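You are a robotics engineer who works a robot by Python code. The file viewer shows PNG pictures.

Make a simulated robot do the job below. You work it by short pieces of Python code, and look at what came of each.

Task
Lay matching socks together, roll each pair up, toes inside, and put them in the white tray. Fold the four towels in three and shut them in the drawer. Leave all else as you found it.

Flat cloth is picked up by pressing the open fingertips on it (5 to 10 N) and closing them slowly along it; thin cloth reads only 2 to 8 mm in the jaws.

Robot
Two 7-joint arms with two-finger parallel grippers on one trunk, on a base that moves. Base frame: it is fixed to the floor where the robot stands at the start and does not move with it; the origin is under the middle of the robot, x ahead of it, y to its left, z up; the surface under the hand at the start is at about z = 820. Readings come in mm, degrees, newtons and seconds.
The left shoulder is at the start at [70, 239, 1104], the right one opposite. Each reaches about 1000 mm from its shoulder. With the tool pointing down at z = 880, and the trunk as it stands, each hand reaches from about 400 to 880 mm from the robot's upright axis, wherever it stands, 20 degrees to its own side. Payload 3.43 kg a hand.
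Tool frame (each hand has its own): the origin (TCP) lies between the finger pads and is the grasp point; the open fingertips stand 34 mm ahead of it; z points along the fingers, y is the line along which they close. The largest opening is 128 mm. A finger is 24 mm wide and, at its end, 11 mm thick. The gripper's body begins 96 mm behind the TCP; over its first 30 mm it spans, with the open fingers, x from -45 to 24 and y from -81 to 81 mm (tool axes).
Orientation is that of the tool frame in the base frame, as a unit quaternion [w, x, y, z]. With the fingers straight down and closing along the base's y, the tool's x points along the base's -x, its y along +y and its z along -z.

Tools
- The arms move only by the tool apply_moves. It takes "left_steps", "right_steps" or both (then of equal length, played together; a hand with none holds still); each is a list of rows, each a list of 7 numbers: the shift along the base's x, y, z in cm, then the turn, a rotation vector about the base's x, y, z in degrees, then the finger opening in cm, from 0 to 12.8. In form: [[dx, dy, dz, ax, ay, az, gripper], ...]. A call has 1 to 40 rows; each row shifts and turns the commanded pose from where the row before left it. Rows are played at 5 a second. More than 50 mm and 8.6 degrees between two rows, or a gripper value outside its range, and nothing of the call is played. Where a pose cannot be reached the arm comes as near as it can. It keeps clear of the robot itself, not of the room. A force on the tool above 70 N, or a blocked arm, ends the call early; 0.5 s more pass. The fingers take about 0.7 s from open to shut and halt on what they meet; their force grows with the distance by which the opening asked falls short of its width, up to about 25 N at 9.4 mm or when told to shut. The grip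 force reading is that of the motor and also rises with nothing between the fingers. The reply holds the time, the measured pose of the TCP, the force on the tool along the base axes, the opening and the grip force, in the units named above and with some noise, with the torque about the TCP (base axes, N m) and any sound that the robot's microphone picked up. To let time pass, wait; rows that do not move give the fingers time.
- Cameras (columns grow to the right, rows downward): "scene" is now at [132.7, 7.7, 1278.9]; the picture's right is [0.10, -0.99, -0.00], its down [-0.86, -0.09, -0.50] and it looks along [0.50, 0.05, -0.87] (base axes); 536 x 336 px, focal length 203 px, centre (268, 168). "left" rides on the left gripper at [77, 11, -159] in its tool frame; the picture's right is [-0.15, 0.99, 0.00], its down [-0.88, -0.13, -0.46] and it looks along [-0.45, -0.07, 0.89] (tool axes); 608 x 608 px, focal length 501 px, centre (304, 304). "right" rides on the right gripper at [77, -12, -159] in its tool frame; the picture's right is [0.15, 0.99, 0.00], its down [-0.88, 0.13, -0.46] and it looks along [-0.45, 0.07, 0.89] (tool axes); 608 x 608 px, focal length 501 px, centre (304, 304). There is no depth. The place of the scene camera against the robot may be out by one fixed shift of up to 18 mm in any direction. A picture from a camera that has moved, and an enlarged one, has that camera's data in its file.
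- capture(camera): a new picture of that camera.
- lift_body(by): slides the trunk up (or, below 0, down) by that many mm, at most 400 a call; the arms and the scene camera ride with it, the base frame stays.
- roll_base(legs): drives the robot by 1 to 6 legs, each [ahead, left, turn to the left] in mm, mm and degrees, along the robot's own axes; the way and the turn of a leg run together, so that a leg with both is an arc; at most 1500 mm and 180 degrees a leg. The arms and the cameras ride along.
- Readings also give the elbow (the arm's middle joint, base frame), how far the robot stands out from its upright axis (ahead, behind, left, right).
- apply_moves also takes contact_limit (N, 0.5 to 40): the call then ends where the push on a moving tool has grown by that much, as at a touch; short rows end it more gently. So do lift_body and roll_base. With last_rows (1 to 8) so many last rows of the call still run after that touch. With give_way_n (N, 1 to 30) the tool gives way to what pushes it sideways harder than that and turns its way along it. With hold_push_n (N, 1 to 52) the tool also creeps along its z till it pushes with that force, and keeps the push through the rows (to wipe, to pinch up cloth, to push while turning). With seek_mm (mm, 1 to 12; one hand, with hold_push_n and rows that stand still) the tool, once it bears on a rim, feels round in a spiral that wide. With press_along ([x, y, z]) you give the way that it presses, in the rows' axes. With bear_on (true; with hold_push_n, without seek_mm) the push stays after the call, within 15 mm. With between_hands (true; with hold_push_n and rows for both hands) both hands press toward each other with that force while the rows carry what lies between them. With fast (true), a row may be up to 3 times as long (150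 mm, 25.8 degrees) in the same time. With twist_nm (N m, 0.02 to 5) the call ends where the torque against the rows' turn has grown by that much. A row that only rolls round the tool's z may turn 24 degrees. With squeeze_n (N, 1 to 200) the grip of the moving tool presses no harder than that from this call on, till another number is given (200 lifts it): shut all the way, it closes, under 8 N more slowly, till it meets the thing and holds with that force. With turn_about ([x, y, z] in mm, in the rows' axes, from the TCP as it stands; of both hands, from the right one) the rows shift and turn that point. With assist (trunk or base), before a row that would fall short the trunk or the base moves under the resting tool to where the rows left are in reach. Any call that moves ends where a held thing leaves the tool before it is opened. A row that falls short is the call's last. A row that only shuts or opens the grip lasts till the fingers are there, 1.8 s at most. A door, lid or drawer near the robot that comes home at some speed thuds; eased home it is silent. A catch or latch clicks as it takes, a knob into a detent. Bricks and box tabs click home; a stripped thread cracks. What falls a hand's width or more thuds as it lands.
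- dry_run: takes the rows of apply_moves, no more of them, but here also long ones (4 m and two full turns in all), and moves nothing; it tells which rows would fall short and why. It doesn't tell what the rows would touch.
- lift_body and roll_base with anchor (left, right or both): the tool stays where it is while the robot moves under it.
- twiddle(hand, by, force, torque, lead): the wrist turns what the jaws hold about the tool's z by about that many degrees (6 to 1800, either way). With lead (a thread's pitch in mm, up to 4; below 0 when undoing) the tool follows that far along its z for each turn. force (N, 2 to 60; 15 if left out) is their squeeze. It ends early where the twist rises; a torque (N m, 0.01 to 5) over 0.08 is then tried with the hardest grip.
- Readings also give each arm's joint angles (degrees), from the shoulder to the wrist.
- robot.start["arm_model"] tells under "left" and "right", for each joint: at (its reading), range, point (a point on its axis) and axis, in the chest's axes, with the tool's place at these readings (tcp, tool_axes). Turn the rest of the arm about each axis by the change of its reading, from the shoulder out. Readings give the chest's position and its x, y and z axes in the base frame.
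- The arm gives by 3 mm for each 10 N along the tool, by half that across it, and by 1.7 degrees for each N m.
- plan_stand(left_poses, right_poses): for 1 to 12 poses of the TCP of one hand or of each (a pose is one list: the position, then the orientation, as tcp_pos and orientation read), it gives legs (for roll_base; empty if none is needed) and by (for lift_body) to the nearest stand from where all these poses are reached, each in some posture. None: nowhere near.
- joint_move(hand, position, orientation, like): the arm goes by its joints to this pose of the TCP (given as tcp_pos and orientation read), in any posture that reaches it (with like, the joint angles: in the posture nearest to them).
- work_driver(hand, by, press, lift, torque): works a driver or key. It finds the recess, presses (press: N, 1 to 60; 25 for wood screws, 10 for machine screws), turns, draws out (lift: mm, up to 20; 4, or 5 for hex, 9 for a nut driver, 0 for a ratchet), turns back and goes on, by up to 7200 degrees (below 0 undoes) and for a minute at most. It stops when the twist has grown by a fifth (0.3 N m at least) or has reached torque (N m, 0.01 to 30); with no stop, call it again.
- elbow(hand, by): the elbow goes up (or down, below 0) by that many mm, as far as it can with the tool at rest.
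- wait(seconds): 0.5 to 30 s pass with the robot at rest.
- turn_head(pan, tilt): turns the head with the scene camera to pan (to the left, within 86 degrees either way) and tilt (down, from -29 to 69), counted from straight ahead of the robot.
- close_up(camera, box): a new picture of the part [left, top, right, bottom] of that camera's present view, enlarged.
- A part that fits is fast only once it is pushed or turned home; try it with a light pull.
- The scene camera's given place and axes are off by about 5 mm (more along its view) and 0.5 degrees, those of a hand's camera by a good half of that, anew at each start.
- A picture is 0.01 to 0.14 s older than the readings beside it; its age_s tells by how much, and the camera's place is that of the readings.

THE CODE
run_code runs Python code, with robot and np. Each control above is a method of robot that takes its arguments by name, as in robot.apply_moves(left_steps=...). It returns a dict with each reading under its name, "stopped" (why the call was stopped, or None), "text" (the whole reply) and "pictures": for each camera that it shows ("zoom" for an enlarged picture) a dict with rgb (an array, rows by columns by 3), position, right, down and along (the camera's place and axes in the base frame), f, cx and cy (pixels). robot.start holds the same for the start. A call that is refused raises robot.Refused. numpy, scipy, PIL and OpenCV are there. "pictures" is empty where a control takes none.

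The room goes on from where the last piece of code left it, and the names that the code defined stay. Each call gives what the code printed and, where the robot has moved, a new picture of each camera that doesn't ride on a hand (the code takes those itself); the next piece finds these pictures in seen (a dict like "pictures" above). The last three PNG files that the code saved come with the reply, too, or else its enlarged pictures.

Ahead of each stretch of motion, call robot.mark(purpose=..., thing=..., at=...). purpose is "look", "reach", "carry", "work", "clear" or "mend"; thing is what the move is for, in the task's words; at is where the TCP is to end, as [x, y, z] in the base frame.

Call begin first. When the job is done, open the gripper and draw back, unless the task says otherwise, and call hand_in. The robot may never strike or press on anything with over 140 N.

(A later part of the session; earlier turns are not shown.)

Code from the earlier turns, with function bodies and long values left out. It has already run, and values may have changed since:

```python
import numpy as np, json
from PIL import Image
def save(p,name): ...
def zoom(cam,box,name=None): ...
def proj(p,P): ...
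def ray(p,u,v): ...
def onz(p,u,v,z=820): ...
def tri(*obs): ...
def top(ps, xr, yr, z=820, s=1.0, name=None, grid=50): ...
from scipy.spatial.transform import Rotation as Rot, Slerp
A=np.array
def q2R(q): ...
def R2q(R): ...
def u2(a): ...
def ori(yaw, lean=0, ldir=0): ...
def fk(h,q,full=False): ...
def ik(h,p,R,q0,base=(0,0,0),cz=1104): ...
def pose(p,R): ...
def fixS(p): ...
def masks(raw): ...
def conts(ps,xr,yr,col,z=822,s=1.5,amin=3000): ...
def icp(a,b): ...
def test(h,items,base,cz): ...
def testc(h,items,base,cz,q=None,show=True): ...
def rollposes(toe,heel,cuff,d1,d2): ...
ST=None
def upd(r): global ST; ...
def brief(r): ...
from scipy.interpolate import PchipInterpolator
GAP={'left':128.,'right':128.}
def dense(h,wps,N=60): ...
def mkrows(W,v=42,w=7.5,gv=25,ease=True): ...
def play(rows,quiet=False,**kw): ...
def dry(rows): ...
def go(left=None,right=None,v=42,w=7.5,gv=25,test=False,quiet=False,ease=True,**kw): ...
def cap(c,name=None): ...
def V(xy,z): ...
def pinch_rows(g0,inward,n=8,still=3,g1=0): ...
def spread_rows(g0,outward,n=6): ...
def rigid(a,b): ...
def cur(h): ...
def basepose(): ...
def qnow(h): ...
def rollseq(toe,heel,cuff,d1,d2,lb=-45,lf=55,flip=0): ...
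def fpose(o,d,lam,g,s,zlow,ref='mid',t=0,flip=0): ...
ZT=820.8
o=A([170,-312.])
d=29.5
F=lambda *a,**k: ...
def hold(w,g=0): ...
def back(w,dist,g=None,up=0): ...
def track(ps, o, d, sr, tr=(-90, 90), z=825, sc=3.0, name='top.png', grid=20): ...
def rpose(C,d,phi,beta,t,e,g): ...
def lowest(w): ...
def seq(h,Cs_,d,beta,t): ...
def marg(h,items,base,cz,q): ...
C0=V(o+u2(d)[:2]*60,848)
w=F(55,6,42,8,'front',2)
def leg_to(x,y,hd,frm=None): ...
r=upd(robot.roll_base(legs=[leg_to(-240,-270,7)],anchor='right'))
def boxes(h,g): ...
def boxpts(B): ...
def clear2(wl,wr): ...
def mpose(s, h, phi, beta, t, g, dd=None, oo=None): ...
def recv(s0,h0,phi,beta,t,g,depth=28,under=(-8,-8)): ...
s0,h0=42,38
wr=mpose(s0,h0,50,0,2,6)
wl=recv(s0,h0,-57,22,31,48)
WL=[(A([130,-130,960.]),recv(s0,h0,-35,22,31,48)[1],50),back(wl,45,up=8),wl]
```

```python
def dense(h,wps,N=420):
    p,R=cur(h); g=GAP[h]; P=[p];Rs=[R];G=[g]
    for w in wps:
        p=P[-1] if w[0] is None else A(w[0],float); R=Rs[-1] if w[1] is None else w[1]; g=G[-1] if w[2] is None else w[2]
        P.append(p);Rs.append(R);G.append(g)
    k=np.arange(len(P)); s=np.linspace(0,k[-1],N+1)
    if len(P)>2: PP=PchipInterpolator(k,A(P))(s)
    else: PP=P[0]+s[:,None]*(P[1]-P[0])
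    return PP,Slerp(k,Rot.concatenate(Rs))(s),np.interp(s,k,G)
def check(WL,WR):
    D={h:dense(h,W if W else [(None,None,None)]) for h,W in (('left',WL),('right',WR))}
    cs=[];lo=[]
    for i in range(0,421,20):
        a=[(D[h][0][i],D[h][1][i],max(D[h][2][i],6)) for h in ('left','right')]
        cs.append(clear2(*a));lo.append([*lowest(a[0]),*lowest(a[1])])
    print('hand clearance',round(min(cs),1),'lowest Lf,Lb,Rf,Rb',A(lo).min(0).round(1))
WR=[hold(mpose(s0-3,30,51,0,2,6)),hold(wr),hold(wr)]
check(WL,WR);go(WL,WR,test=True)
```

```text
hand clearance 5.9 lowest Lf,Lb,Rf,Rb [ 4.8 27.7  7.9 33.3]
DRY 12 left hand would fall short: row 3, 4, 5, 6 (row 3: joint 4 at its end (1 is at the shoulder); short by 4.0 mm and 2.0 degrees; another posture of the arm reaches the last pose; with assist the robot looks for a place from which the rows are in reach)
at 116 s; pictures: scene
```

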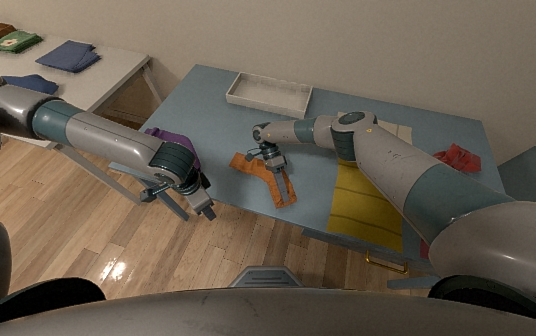

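```python
WL=[(A([165,-150,925.]),recv(s0,h0,-32,20,31,48)[1],50),back(wl,45,up=8),wl]
check(WL,WR);t=go(WL,WR,test=True)
if 'every row' in t:
    r=go(WL,WR,v=32)
    b=cap('right','r0.png');a=cap('left','l0.png');z=zoom('scene',[250,165,330,225],'z.png')
```

```text
hand clearance 5.9 lowest Lf,Lb,Rf,Rb [ 4.8 27.7  7.9 33.3]
DRY 12 every row is in reach
t=122.6 stop=None 
 left p=[186.3, -254.0, 872.5] F=[0.1, -4.0, -2.7] gap=48.3 gf=0.1 q=[6, 12, -73, 110, -48, -79, -5]
 right p=[227.5, -277.5, 881.2] F=[-0.5, 0.7, -0.2] gap=5.9 gf=16.8 q=[67, 3, -111, 59, -70, 101, -56]
 !left joints allow a turn about the tool's z of: [240.0, -140.0]
 !right joints allow a turn about the tool's z of: [240.0, -110.0]
at 123 s; pictures: scene, r0.png, l0.png, z.png
```

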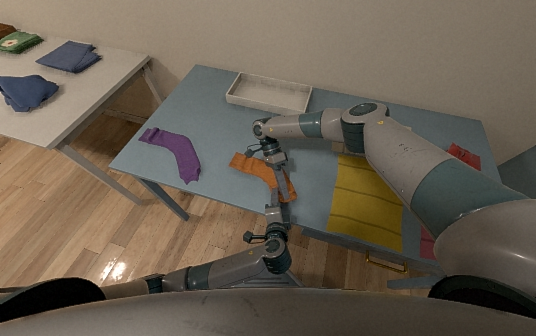

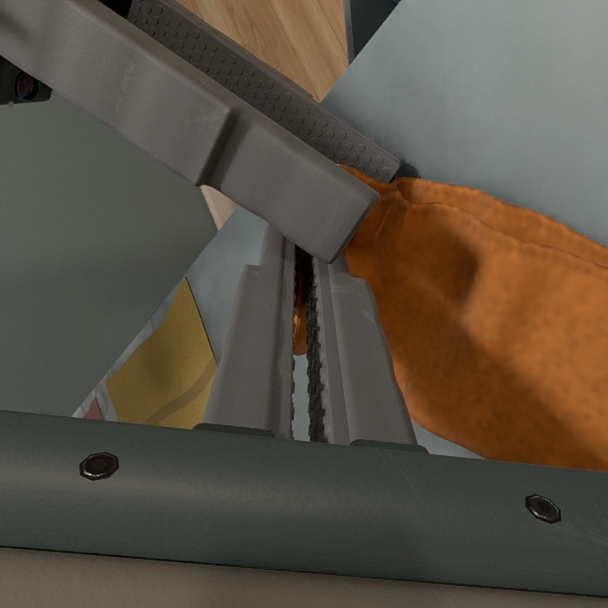

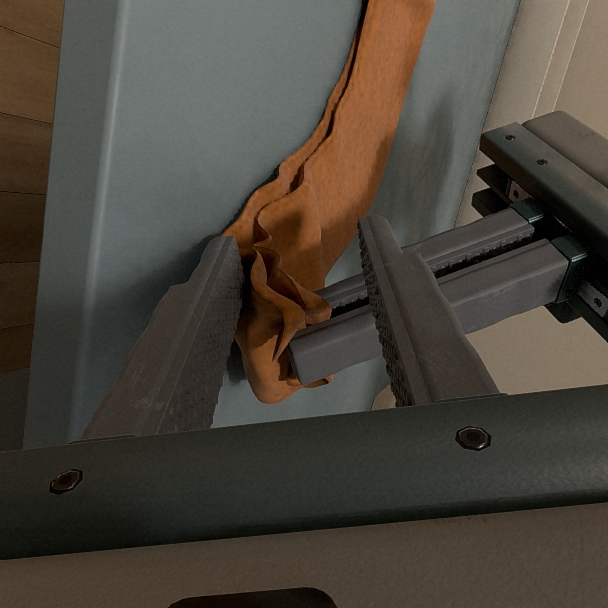

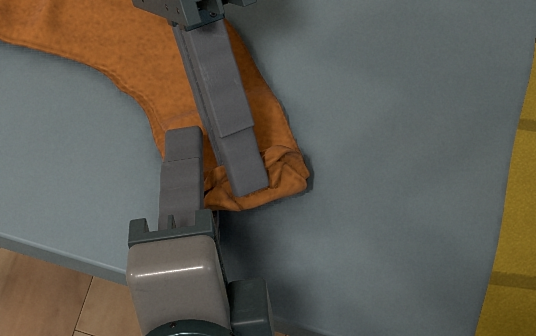

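```python
r=upd(robot.wait(seconds=0.5));brief(r);print(r['left_wrist_torque'],r['left_elbow'])
a=zoom('left',[180,170,420,410],'l0.png');b=zoom('right',[250,130,450,330],'r0.png');z=zoom('scene',[268,188,308,213],'z.png')
```

```text
t=123.1 stop=None 
 left p=[186.4, -254.2, 872.3] F=[0.1, -3.9, -2.3] gap=48.3 gf=0.0 q=[6, 12, -73, 110, -48, -79, -5]
 right p=[227.5, -277.5, 881.2] F=[-0.6, 0.7, -0.2] gap=5.9 gf=16.7 q=[67, 3, -111, 59, -70, 101, -56]
[0.38, -0.33, 0.64] [-153.0, 43.0, 965.0]
at 123 s; pictures: scene, l0.png, r0.png, z.png
```

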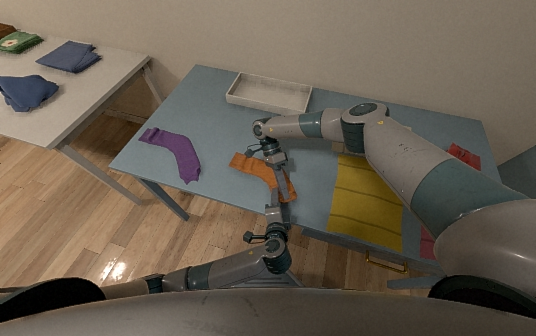

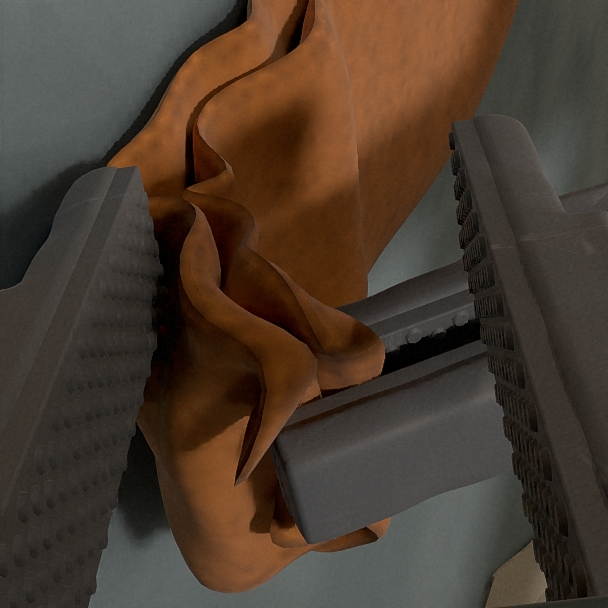

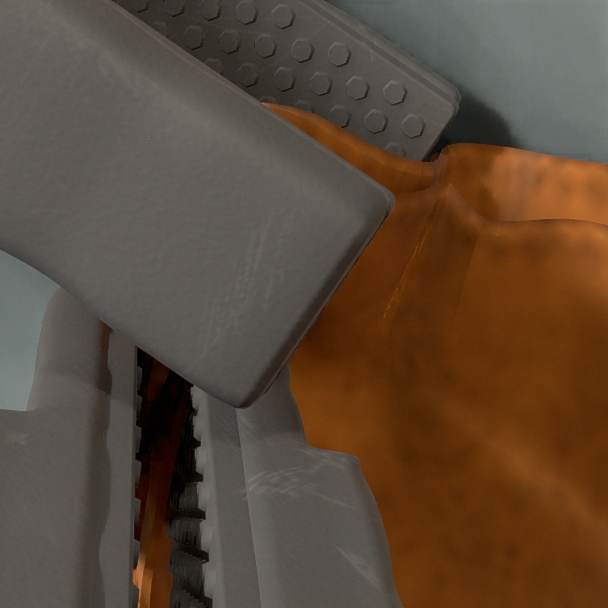

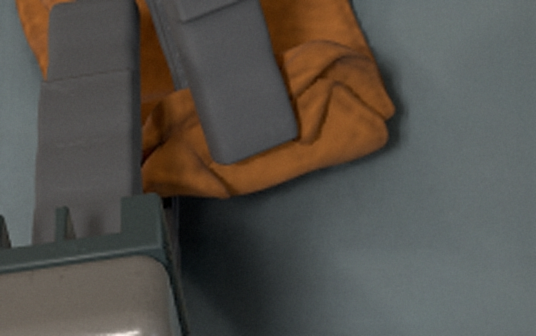

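```python
def cur(h,comp=False):
    p=A(ST[h+'_tcp_pos'],float);R=q2R(ST[h+'_orientation']);F_=A(ST[h+'_ft_force'],float)
    z=R.apply([0,0,1]);fa=F_@z
    if fa<-2.5 and z[2]<-0.9: p=p-0.4*fa*z
    return p,R
robot.mark(purpose='work',thing='orange socks',at=mpose(s0,h0,50,8,29,6)[0].round().tolist())
WL=[recv(s0,h0,-57,8,29.5,46),recv(s0,h0,-57,8,29.5,20,under=(-7,-6))]
check(WL,None);t=go(WL,None,test=True)
r=go(WL,None,w=5,gv=9,quiet=True)
a=zoom('left',[160,150,460,450],'l0.png')
wr1=mpose(s0+3,h0-4,50,0,2,22)
WR=[wr1,back(wr1,42)]
WL=[recv(s0,h0,-57,8,29.5,12,under=(-7,-6)),hold(recv(s0,h0,-57,8,29.5,7,under=(-7,-6)))]
check(WL,WR)
r=go(WL,WR,v=14,gv=9)
a=zoom('left',[160,150,460,450],'l1.png');z=zoom('scene',[260,180,316,215],'z.png')
```

```text
hand clearance 2.9 lowest Lf,Lb,Rf,Rb [ 4.2 25.5 29.3 60.2]
DRY 4 every row is in reach
hand clearance 3.5 lowest Lf,Lb,Rf,Rb [ 8.2 20.  18.8 55.5]
t=126.8 stop=None 
 left p=[180.6, -266.5, 858.1] F=[0.5, -3.7, -2.1] gap=4.2 gf=25.2 q=[4, 2, -71, 101, -53, -91, -6]
 right p=[259.6, -259.1, 904.3] F=[-0.7, 1.0, 0.0] gap=20.6 gf=0.1 q=[69, -1, -110, 50, -70, 105, -60]
 !left joints allow a turn about the tool's z of: [200.0, -120.0]
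 !right joints allow a turn about the tool's z of: [240.0, -110.0]
at 127 s; pictures: scene, l0.png, l1.png, z.png
```

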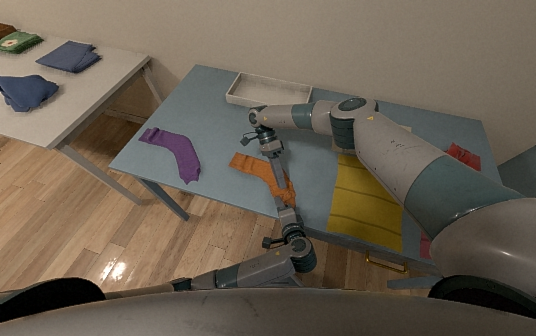

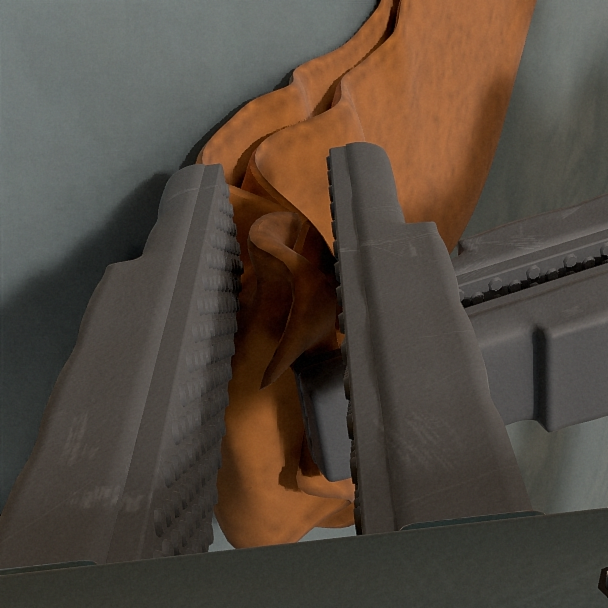

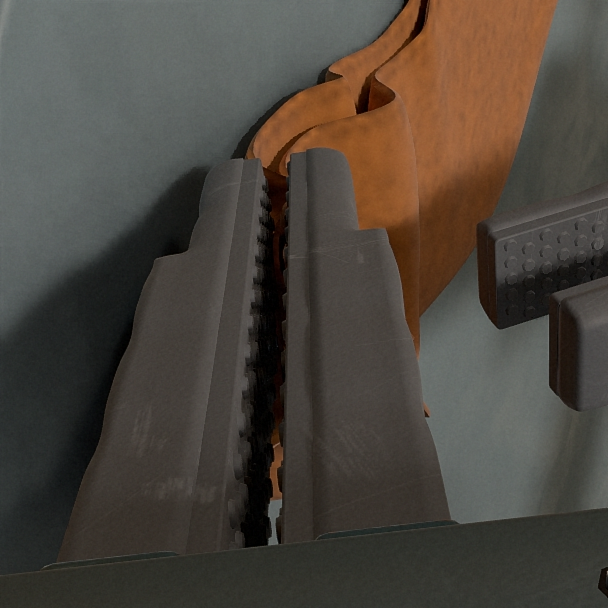

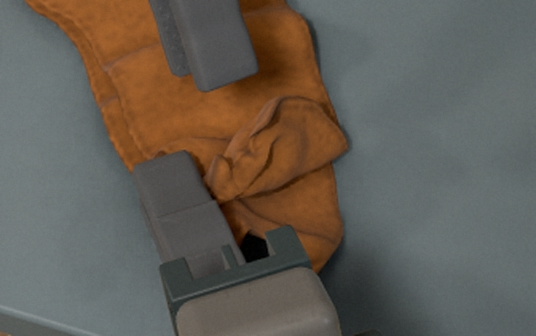

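```python
def br(p,name,g=0.7):
    Image.fromarray((255*(p['rgb']/255.)**g).astype(np.uint8)).save(name)
z=zoom('scene',[270,184,310,212]);br(z,'z.png');b=cap('right');br(b,'r0.png');b2=zoom('right',[150,30,450,330]);br(b2,'r1.png')
```

```text
at 127 s; pictures: z.png, r0.png, r1.png
```

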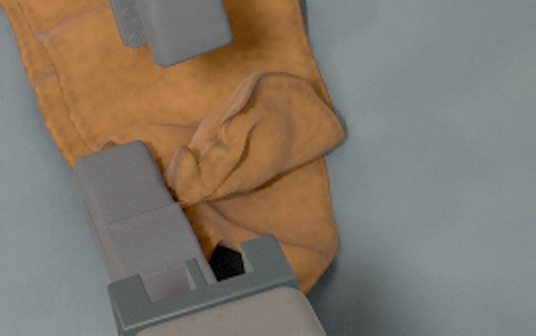

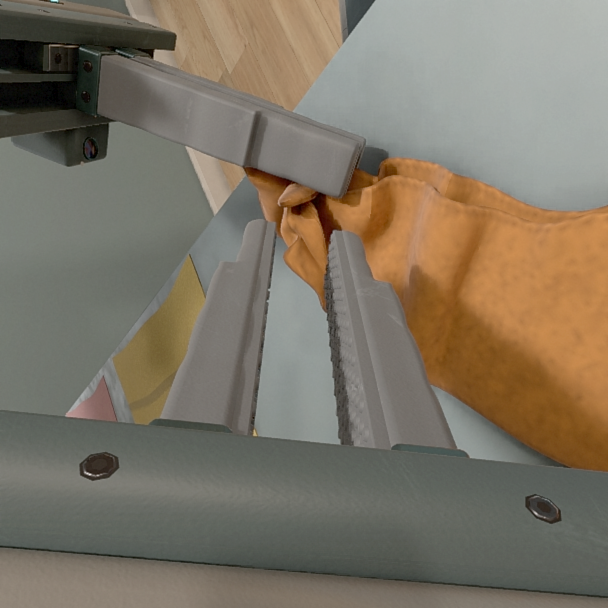

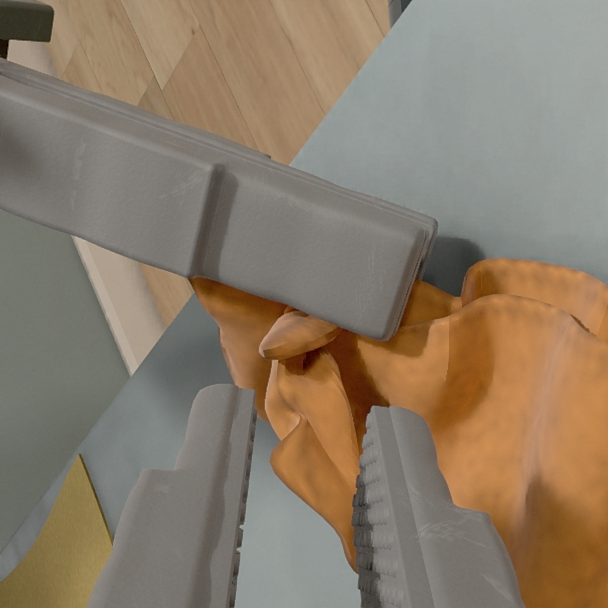

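```python
robot.mark(purpose='mend',thing='orange socks',at=recv(s0,h0,-57,8,2,7,under=(-7,-6))[0].round().tolist())
wp=mpose(96,13.5,50,0,-8,6);print(lowest(wp))
WR=[hold(mpose(96,40,50,0,-6,6),6),hold(wp,6)]
U=(-7,-10)
WL=[recv(s0,h0,-57,8,29,40,under=(-7,-8)),recv(s0,h0,-57,8,14,42,under=U),recv(s0,h0,-57,8,0,42,under=U)]
print([lowest(w_) for w_ in WL],[clear2(w_,wp) for w_ in WL])
r=go(None,WR,v=18,quiet=True)
check(WL,None);t=go(WL,None,test=True)
r=go(WL,None,v=10,gv=14)
a=zoom('left',[160,150,460,450]);br(a,'l0.png');z=zoom('scene',[266,180,314,212]);br(z,'z.png');b2=zoom('right',[100,30,450,380]);br(b2,'r1.png')
```

```text
(np.float64(4.307466682572226), np.float64(35.01278936661288))
[(np.float64(6.292482667187187), np.float64(31.886047790670318)), (np.float64(4.292482667187073), np.float64(30.724718358615632)), (np.float64(4.292482667187073), np.float64(30.724718358615632))] [20.4113053539868, 14.530851503596145, 12.86378246008982]
hand clearance 13.2 lowest Lf,Lb,Rf,Rb [ 4.3 19.4  4.7 34.6]
DRY 4 every row is in reach
t=130.0 stop=None 
 left p=[204.4, -286.8, 869.9] F=[0.1, -3.4, -2.2] gap=41.3 gf=0.1 q=[6, -1, -70, 98, -52, -91, -7]
 right p=[280.6, -258.4, 856.4] F=[-1.2, 0.3, 4.2] gap=5.2 gf=0.1 q=[62, -10, -113, 24, -73, 107, -76]
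 !left joints allow a turn about the tool's z of: [240.0, -80.0]
at 130 s; pictures: scene, l0.png, z.png, r1.png
```

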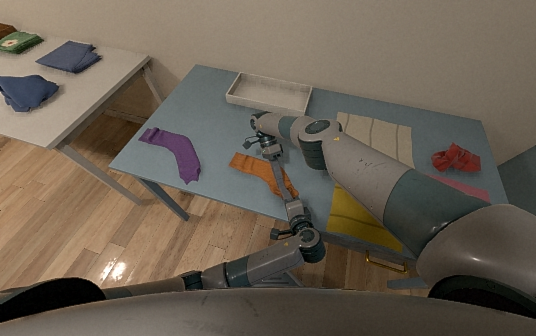

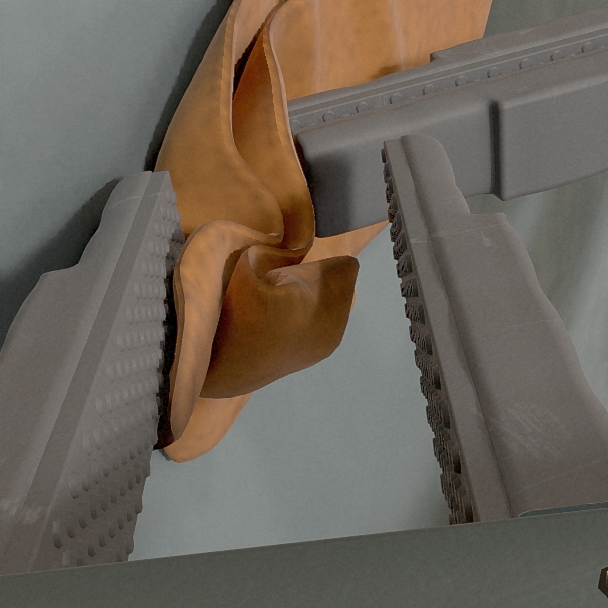

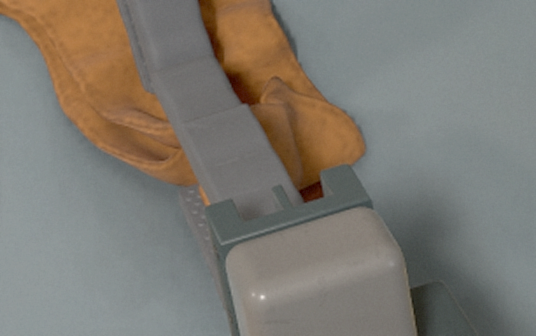

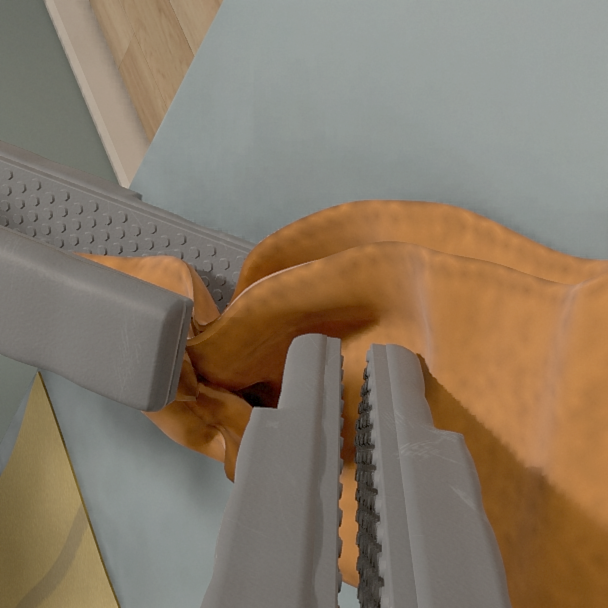

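```python
def tip(s,zl,phi,beta,t,g,ref='rear',dd=None,oo=None):
    # inner tip edge of the rear/front finger at s; lowest finger corner zl over the table
    sm={'rear':s+g/2*np.cos(np.radians(phi)),'front':s-g/2*np.cos(np.radians(phi)),'mid':s}[ref]
    w=mpose(sm,0,phi,beta,t,g,dd,oo); lo=lowest(w)[0]
    return (w[0]+[0,0,zl-lo],w[1],g)
WL=[tip(54,4,-55,8,24,44),tip(30,3,-45,5,28,48),tip(2,4,-32,2,24,50),tip(0,22,-20,0,8,50)]
check(WL,None);t=go(WL,None,test=True)
r=go(WL,None,v=14,w=5)
a=cap('left');br(a,'l0.png');z=zoom('scene',[256,170,326,220]);br(z,'z.png');b=cap('right');br(b,'r1.png')
```

```text
hand clearance 12.6 lowest Lf,Lb,Rf,Rb [ 3.  31.2  4.6 34.4]
DRY 7 every row is in reach
t=135.0 stop=None 
 left p=[175.6, -299.8, 886.1] F=[0.2, -0.8, -0.5] gap=50.4 gf=0.0 q=[63, -2, -111, 106, 44, -96, 49]
 right p=[281.1, -258.4, 856.3] F=[-1.8, 0.7, 4.2] gap=4.9 gf=0.1 q=[62, -10, -113, 24, -73, 107, -76]
 !left joints allow a turn about the tool's z of: [140.0, -160.0]
at 135 s; pictures: scene, l0.png, z.png, r1.png
```

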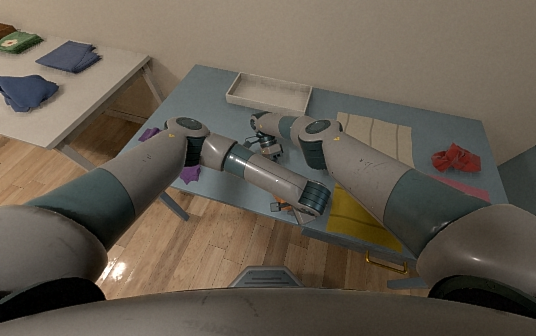

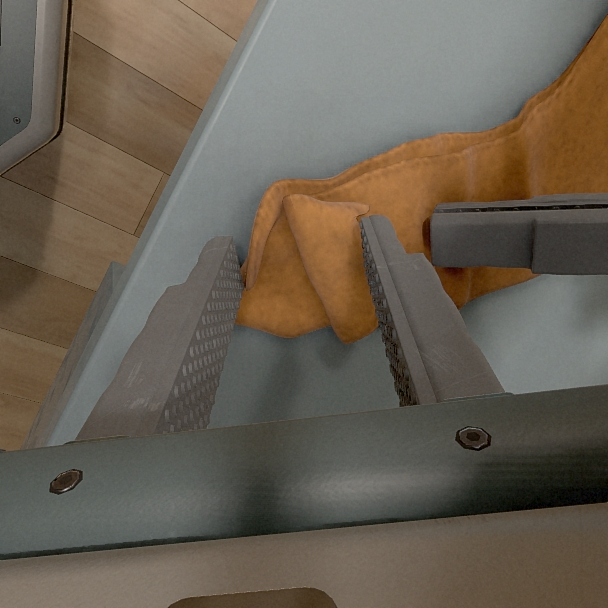

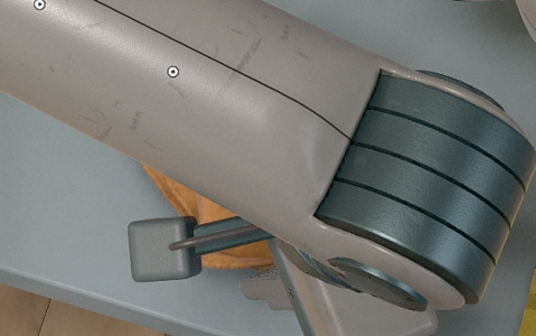

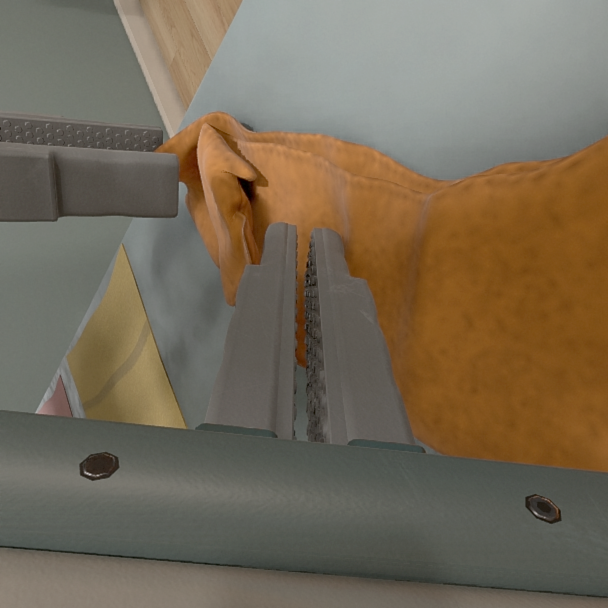

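```python
track([a],o,d,(-40,220),(-80,80),z=828)
a2=zoom('left',[190,130,430,370]);br(a2,'l0.png');b2=zoom('right',[130,80,370,320]);br(b2,'r1.png')
```

```text
at 135 s; pictures: top.png, l0.png, r1.png
```

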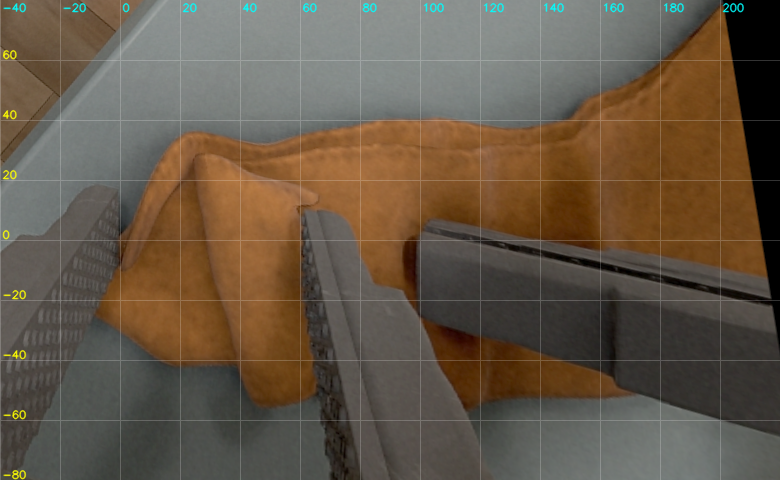

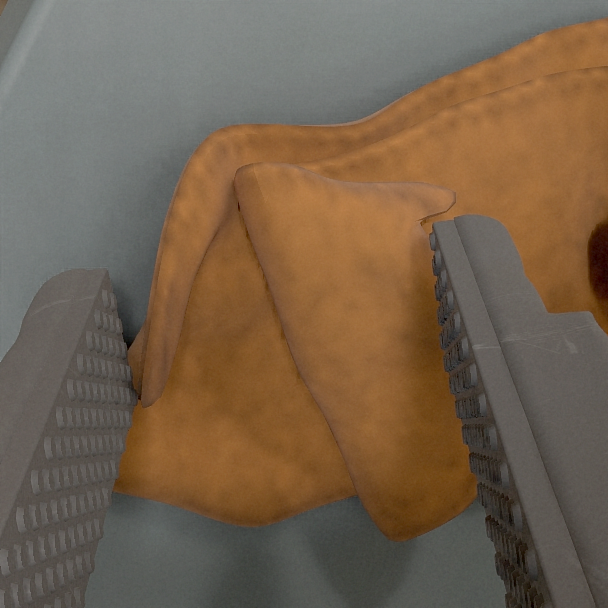

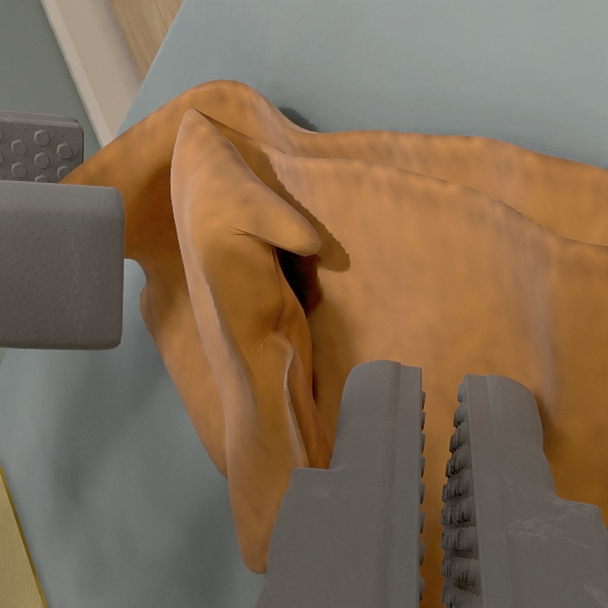

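```python
robot.mark(purpose='work',thing='orange socks',at=tip(48,1,-30,0,-6,8)[0].round().tolist())
WL=[tip(-10,10,-28,0,-4,60),tip(-10,0.3,-32,0,-6,62),tip(18,0.3,-34,0,-6,46)]
check(WL,None);t=go(WL,None,test=True)
r=go(WL,None,v=9,w=5,gv=9)
a2=zoom('left',[170,120,450,400]);br(a2,'l0.png');b2=zoom('right',[130,80,370,320]);br(b2,'r1.png')
```

```text
hand clearance 26.0 lowest Lf,Lb,Rf,Rb [-0.2 80.7  4.5 34.3]
DRY 4 every row is in reach
t=136.8 stop=None 
 left p=[188.3, -310.0, 869.2] F=[-1.4, -2.6, 4.7] gap=47.6 gf=0.1 q=[61, -8, -118, 100, 36, -102, 54]
 right p=[281.0, -258.6, 856.4] F=[-1.6, 1.2, 3.8] gap=5.2 gf=0.0 q=[62, -10, -113, 24, -73, 107, -76]
 !left joints allow a turn about the tool's z of: [240.0, -180.0]
at 137 s; pictures: scene, l0.png, r1.png
```

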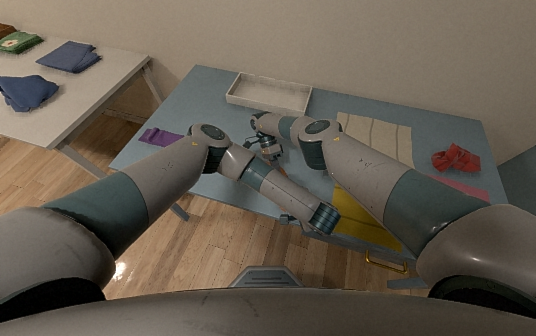

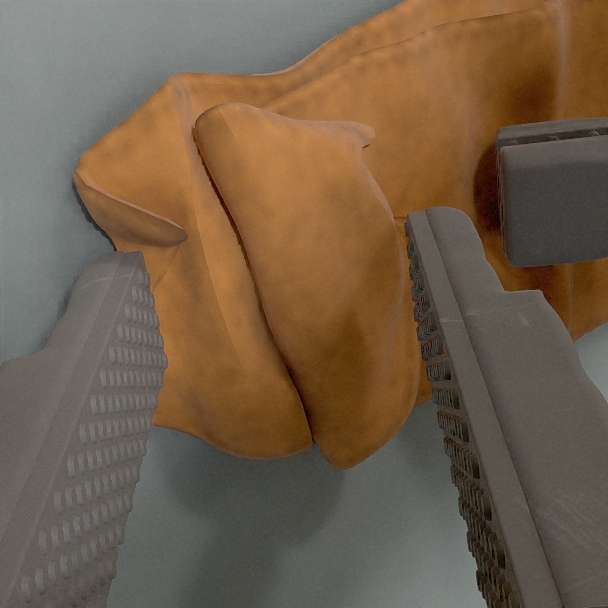

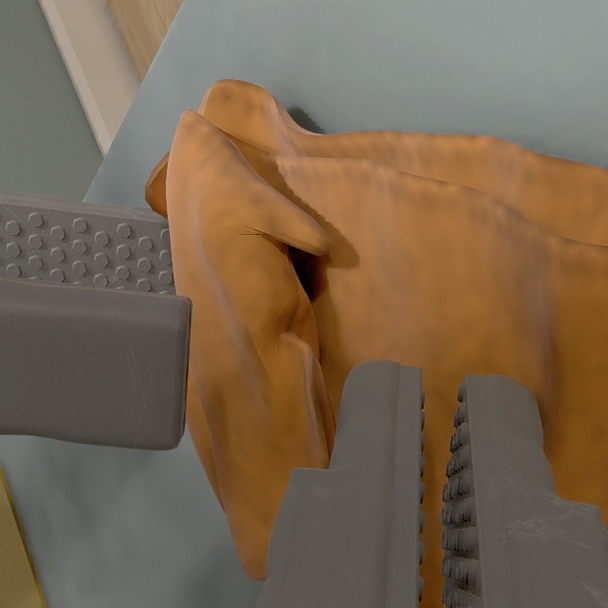

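```python
rows=mkrows({'left':[tip(36,0.8,-28,0,-6,24),tip(49,1.5,-22,0,-6,8)]},v=9,w=5,gv=8,ease=False)
rows['left']+=[[0,0,0,0,0,0,0]]*2
r=play(rows)
a2=zoom('left',[170,120,450,400]);br(a2,'l0.png')
pr,Rr=cur('right')
RPARK=(A([300,-520,1010.]),ori(-50),60)
WR=[(pr+[10,-15,45],None,20),(A([310,-400,975.]),ori(-58,25,d),40),RPARK]
WL=[hold(tip(56,3,-22,0,-6,7,'front')),hold(tip(50,12,-12,0,-5,7,'front')),hold(tip(58,26,-2,0,-4,7,'front'))]
check(WL,WR);t=go(WL,WR,test=True)
r=go(WL,WR,v=36,quiet=True)
WL=[hold(tip(80,34,12,0,-3,7,'front')),hold(tip(102,26,24,0,-2,7,'front')),hold(tip(112,10,28,0,-2,7,'front'))]
check(WL,None);t=go(WL,None,test=True)
r=go(WL,None,v=12,w=6)
a=cap('left');br(a,'l1.png');z=zoom('scene',[246,160,326,220]);br(z,'z.png')
```

```text
t=143.5 stop=None 
 left p=[208.4, -296.4, 858.9] F=[-1.2, -1.1, 5.6] gap=7.0 gf=25.3 q=[62, -2, -113, 100, 42, -91, 46]
 right p=[281.1, -258.4, 856.4] F=[-1.3, 1.1, 3.4] gap=5.2 gf=0.1 q=[62, -10, -113, 24, -73, 107, -76]
 !left joints allow a turn about the tool's z of: [90.0, -180.0]
hand clearance 10.7 lowest Lf,Lb,Rf,Rb [-0.1 93.7  4.6 34.4]
DRY 10 every row is in reach
hand clearance 75.8 lowest Lf,Lb,Rf,Rb [ 10.2  92.6 155.2 284.9]
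DRY 5 every row is in reach
t=149.9 stop=None 
 left p=[279.3, -251.8, 867.4] F=[-0.9, 0.3, 1.9] gap=6.6 gf=24.4 q=[60, 9, -90, 69, 92, -79, -10]
 right p=[298.2, -520.6, 1010.1] F=[0.1, 1.0, 0.0] gap=59.8 gf=0.0 q=[85, 57, -108, 119, -104, 72, -59]
 !left joints allow a turn about the tool's z of: [160.0, -180.0]
at 150 s; pictures: scene, l0.png, l1.png, z.png
```

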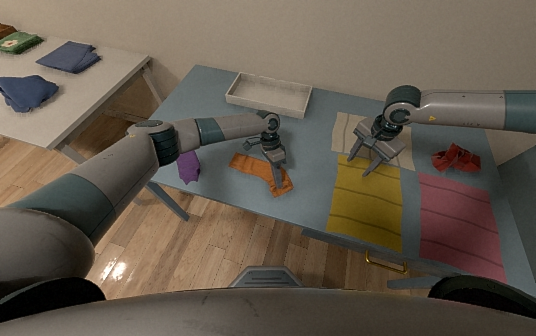

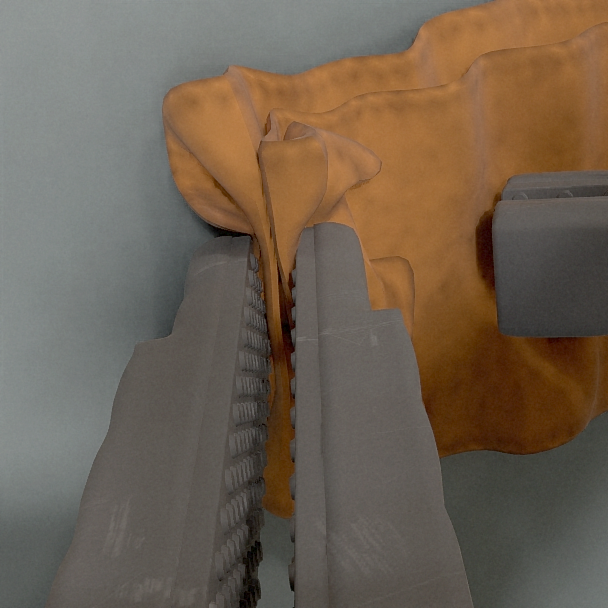

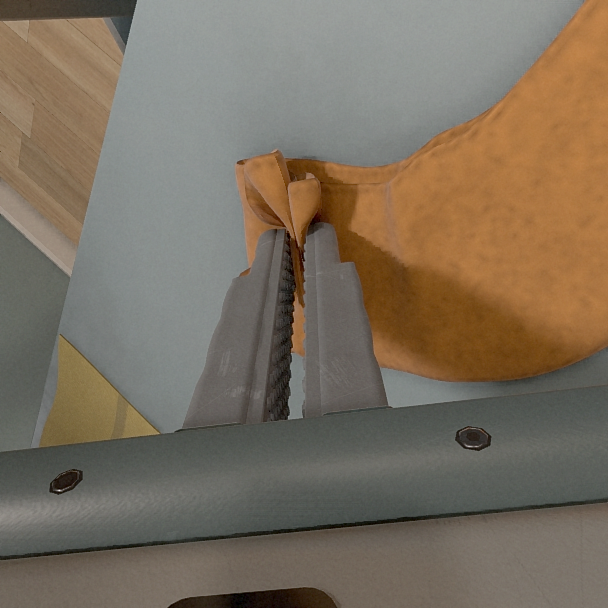

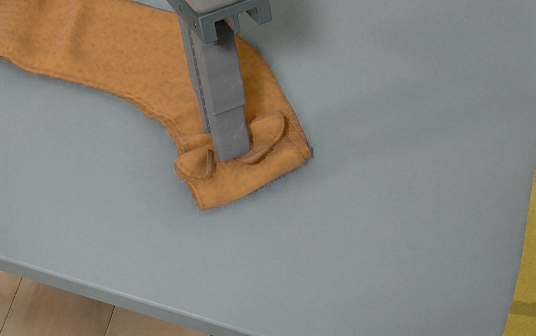

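```python
WL=[tip(106,8,16,0,-2,26),tip(106,7,8,0,-2,50)]
r=go(WL,None,v=12,w=6,gv=12)
a=zoom('left',[170,100,470,400]);br(a,'l1.png');z=zoom('scene',[256,170,306,205]);br(z,'z.png')
```

```text
t=153.9 stop=None 
 left p=[289.0, -247.1, 866.2] F=[-0.9, -0.4, 1.3] gap=50.0 gf=0.0 q=[65, 10, -98, 83, 74, -74, 8]
 right p=[298.4, -520.5, 1010.0] F=[0.0, 1.0, 0.1] gap=59.8 gf=0.0 q=[85, 57, -108, 119, -104, 72, -59]
 !left joints allow a turn about the tool's z of: [180.0, -200.0]
at 154 s; pictures: scene, l1.png, z.png
```

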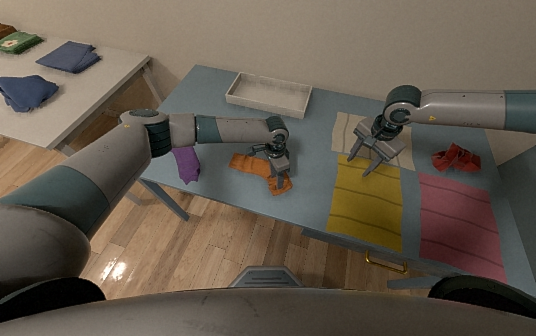

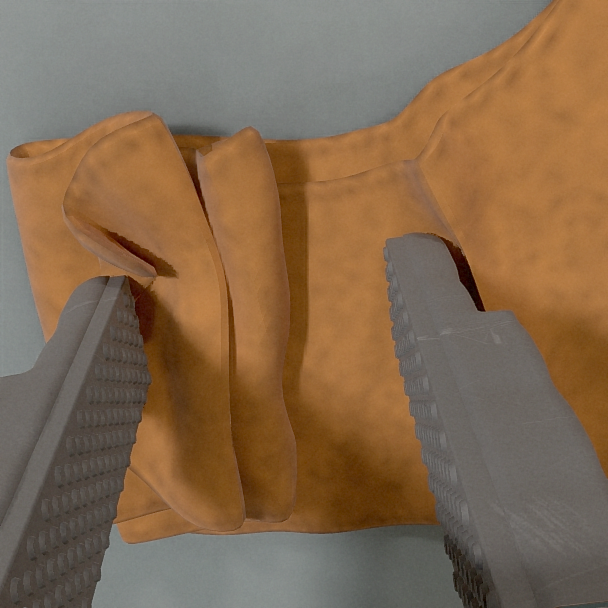

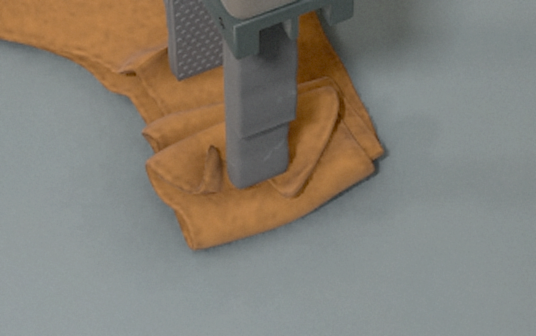

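```python
WL=[tip(108,24,4,0,-2,52),tip(85,32,-10,0,-2,56)]
r=go(WL,None,v=14,w=6,gv=12)
a=cap('left');a2=zoom('left',[170,100,470,400]);br(a2,'l1.png');z=zoom('scene',[256,170,306,205]);br(z,'z.png')
track([a],o,d,(20,280),(-80,100),z=830)
```

```text
t=155.7 stop=None 
 left p=[263.9, -261.1, 892.3] F=[0.6, 0.1, -0.2] gap=57.0 gf=0.0 q=[68, 7, -105, 98, 56, -81, 32]
 right p=[298.6, -520.5, 1009.9] F=[0.0, 1.0, -0.2] gap=59.8 gf=0.1 q=[86, 57, -108, 119, -104, 72, -59]
 !left joints allow a turn about the tool's z of: [220.0, -190.0]
at 156 s; pictures: scene, l1.png, z.png, top.png
```

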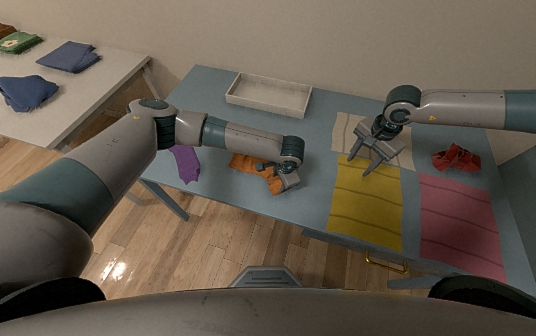

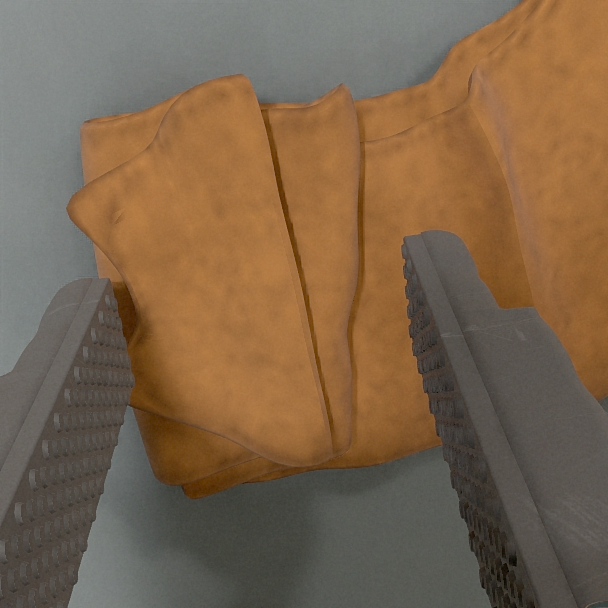

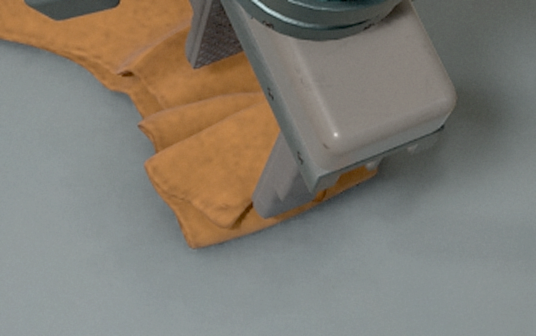

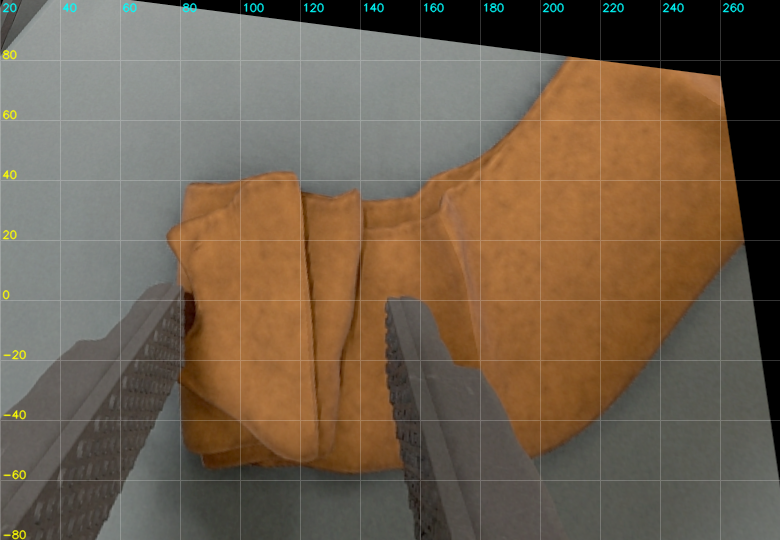

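```python
def close_rows(h,wps,gv=7):
    rows=mkrows({h:wps},v=9,w=5,gv=gv,ease=False); rows[h]+=[[0,0,0,0,0,0,0]]*2; return rows
robot.mark(purpose='work',thing='orange socks',at=tip(168,14,35,0,0,8,'front')[0].round().tolist())
r=go([tip(72,14,-16,0,-6,44),tip(74,1.0,-14,0,-6,42)],None,v=14,w=6)
a2=zoom('left',[170,100,470,400]);br(a2,'l0.png')
r=play(close_rows('left',[tip(90,1.0,-16,0,-6,26),tip(104,1.5,-16,0,-6,11)]),hold_push_n=5)
a2=zoom('left',[170,100,470,400]);br(a2,'l1.png')
```

```text
t=157.4 stop=None 
 left p=[248.1, -274.6, 862.8] F=[-0.3, -0.8, 1.0] gap=42.0 gf=0.0 q=[65, 4, -108, 96, 50, -83, 36]
 right p=[298.4, -520.7, 1009.9] F=[0.0, 0.8, -0.1] gap=59.8 gf=0.1 q=[85, 57, -108, 119, -104, 72, -59]
 !left joints allow a turn about the tool's z of: [230.0, -190.0]
t=159.2 stop=None 
 left p=[258.7, -269.0, 862.1] F=[-1.0, -1.6, 4.8] gap=8.8 gf=14.9 q=[65, 4, -109, 96, 49, -83, 36]
 right p=[298.2, -520.7, 1009.9] F=[-0.1, 0.5, -0.2] gap=59.8 gf=0.1 q=[85, 57, -108, 118, -104, 72, -59]
 !left joints allow a turn about the tool's z of: [230.0, -190.0]
at 159 s; pictures: scene, l0.png, l1.png
```

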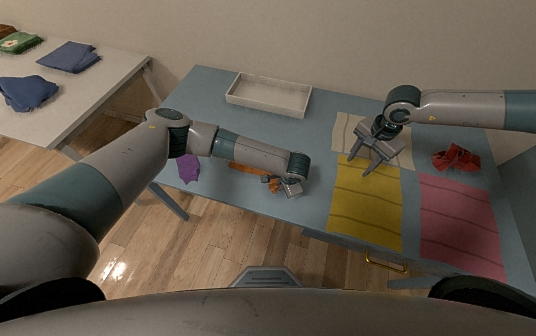

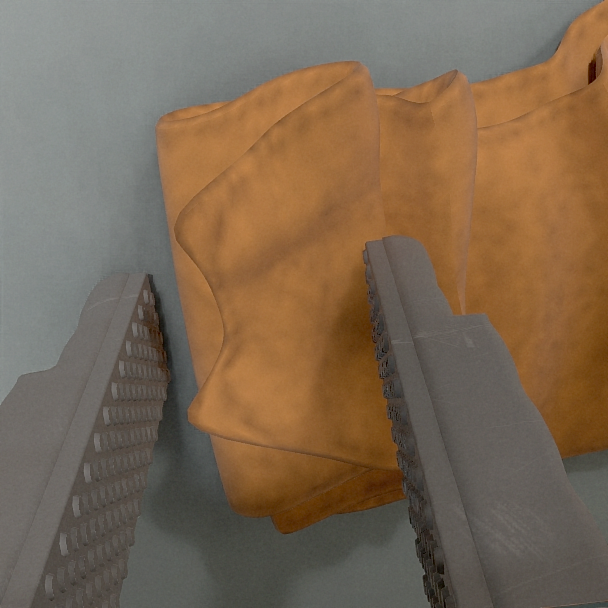

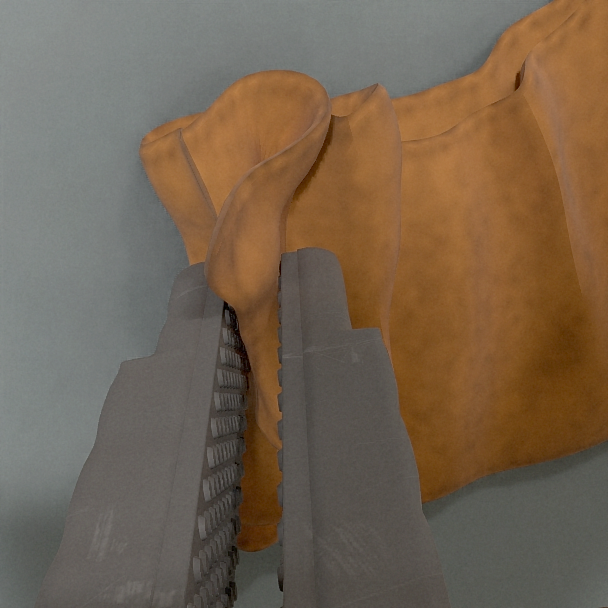

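```python
WL=[hold(tip(108,18,-8,0,-6,9,'front')),hold(tip(122,38,6,0,-5,9,'front'))]
r=go(WL,None,v=12,w=6)
a2=zoom('left',[170,100,470,400]);br(a2,'l1.png');z=zoom('scene',[252,166,308,205]);br(z,'z.png');b=cap('right');br(b,'r1.png')
```

```text
t=160.9 stop=None 
 left p=[278.0, -257.3, 894.9] F=[0.2, -0.5, 0.0] gap=8.4 gf=13.5 q=[67, 10, -98, 89, 73, -76, 14]
 right p=[298.4, -520.6, 1010.0] F=[0.1, 0.9, 0.0] gap=59.8 gf=0.1 q=[86, 57, -108, 119, -104, 72, -59]
 !left joints allow a turn about the tool's z of: [190.0, -190.0]
at 161 s; pictures: scene, l1.png, z.png, r1.png
```

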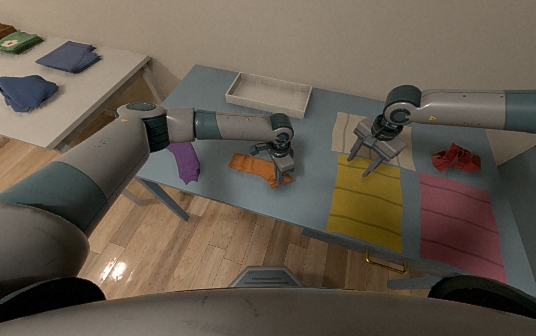

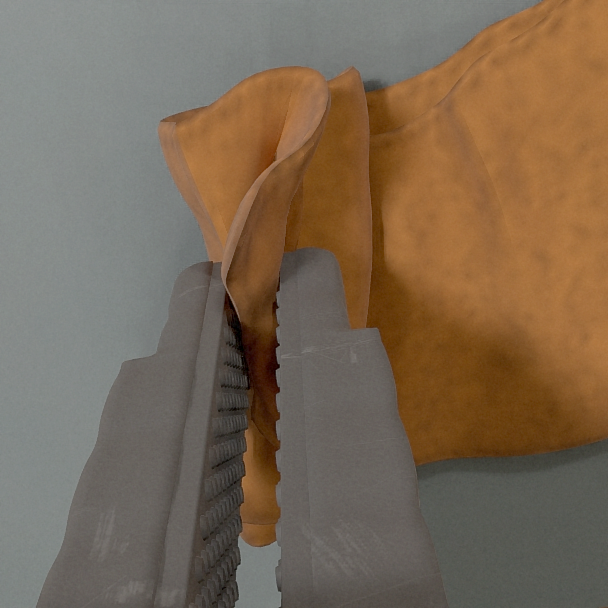

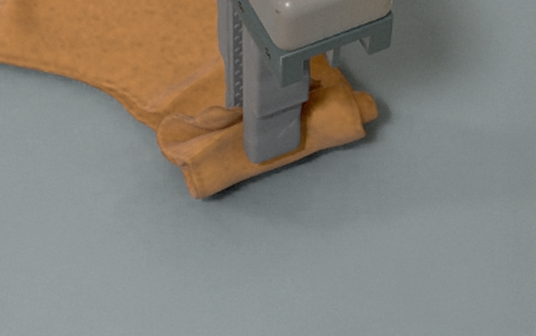

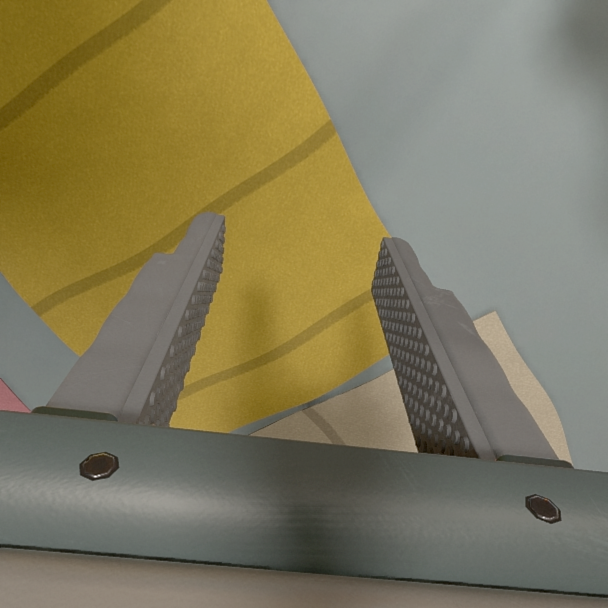

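```python
def st(s,t,oo=None,dd=None):
    dd=d if dd is None else dd; oo=o if oo is None else oo
    return oo+u2(dd)[:2]*s+u2(dd+90)[:2]*t
def tp(xy,zl,phi,dd,g,ref='front',beta=0): return tip(0,zl,phi,beta,0,g,ref,dd,A(xy,float))
WL=[hold(tp(st(145,-4),42,22,d+4,9)),hold(tp(st(164,-2),30,36,d+8,9)),hold(tp(st(171,-1),13,40,d+10,9))]
t=go(WL,None,test=True)
r=go(WL,None,v=12,w=6)
a2=zoom('left',[170,100,470,400]);br(a2,'l0.png');z=zoom('scene',[246,160,302,199]);br(z,'z.png')
```

```text
DRY 6 every row is in reach
t=163.0 stop=None 
 left p=[333.3, -216.3, 868.5] F=[-0.3, -0.5, 0.3] gap=8.0 gf=12.2 q=[59, 7, -83, 47, 103, -85, -23]
 right p=[298.5, -520.7, 1009.9] F=[0.0, 0.8, -0.2] gap=59.8 gf=0.2 q=[86, 58, -108, 119, -104, 72, -59]
 !left joints allow a turn about the tool's z of: [140.0, -200.0]
at 163 s; pictures: scene, l0.png, z.png
```

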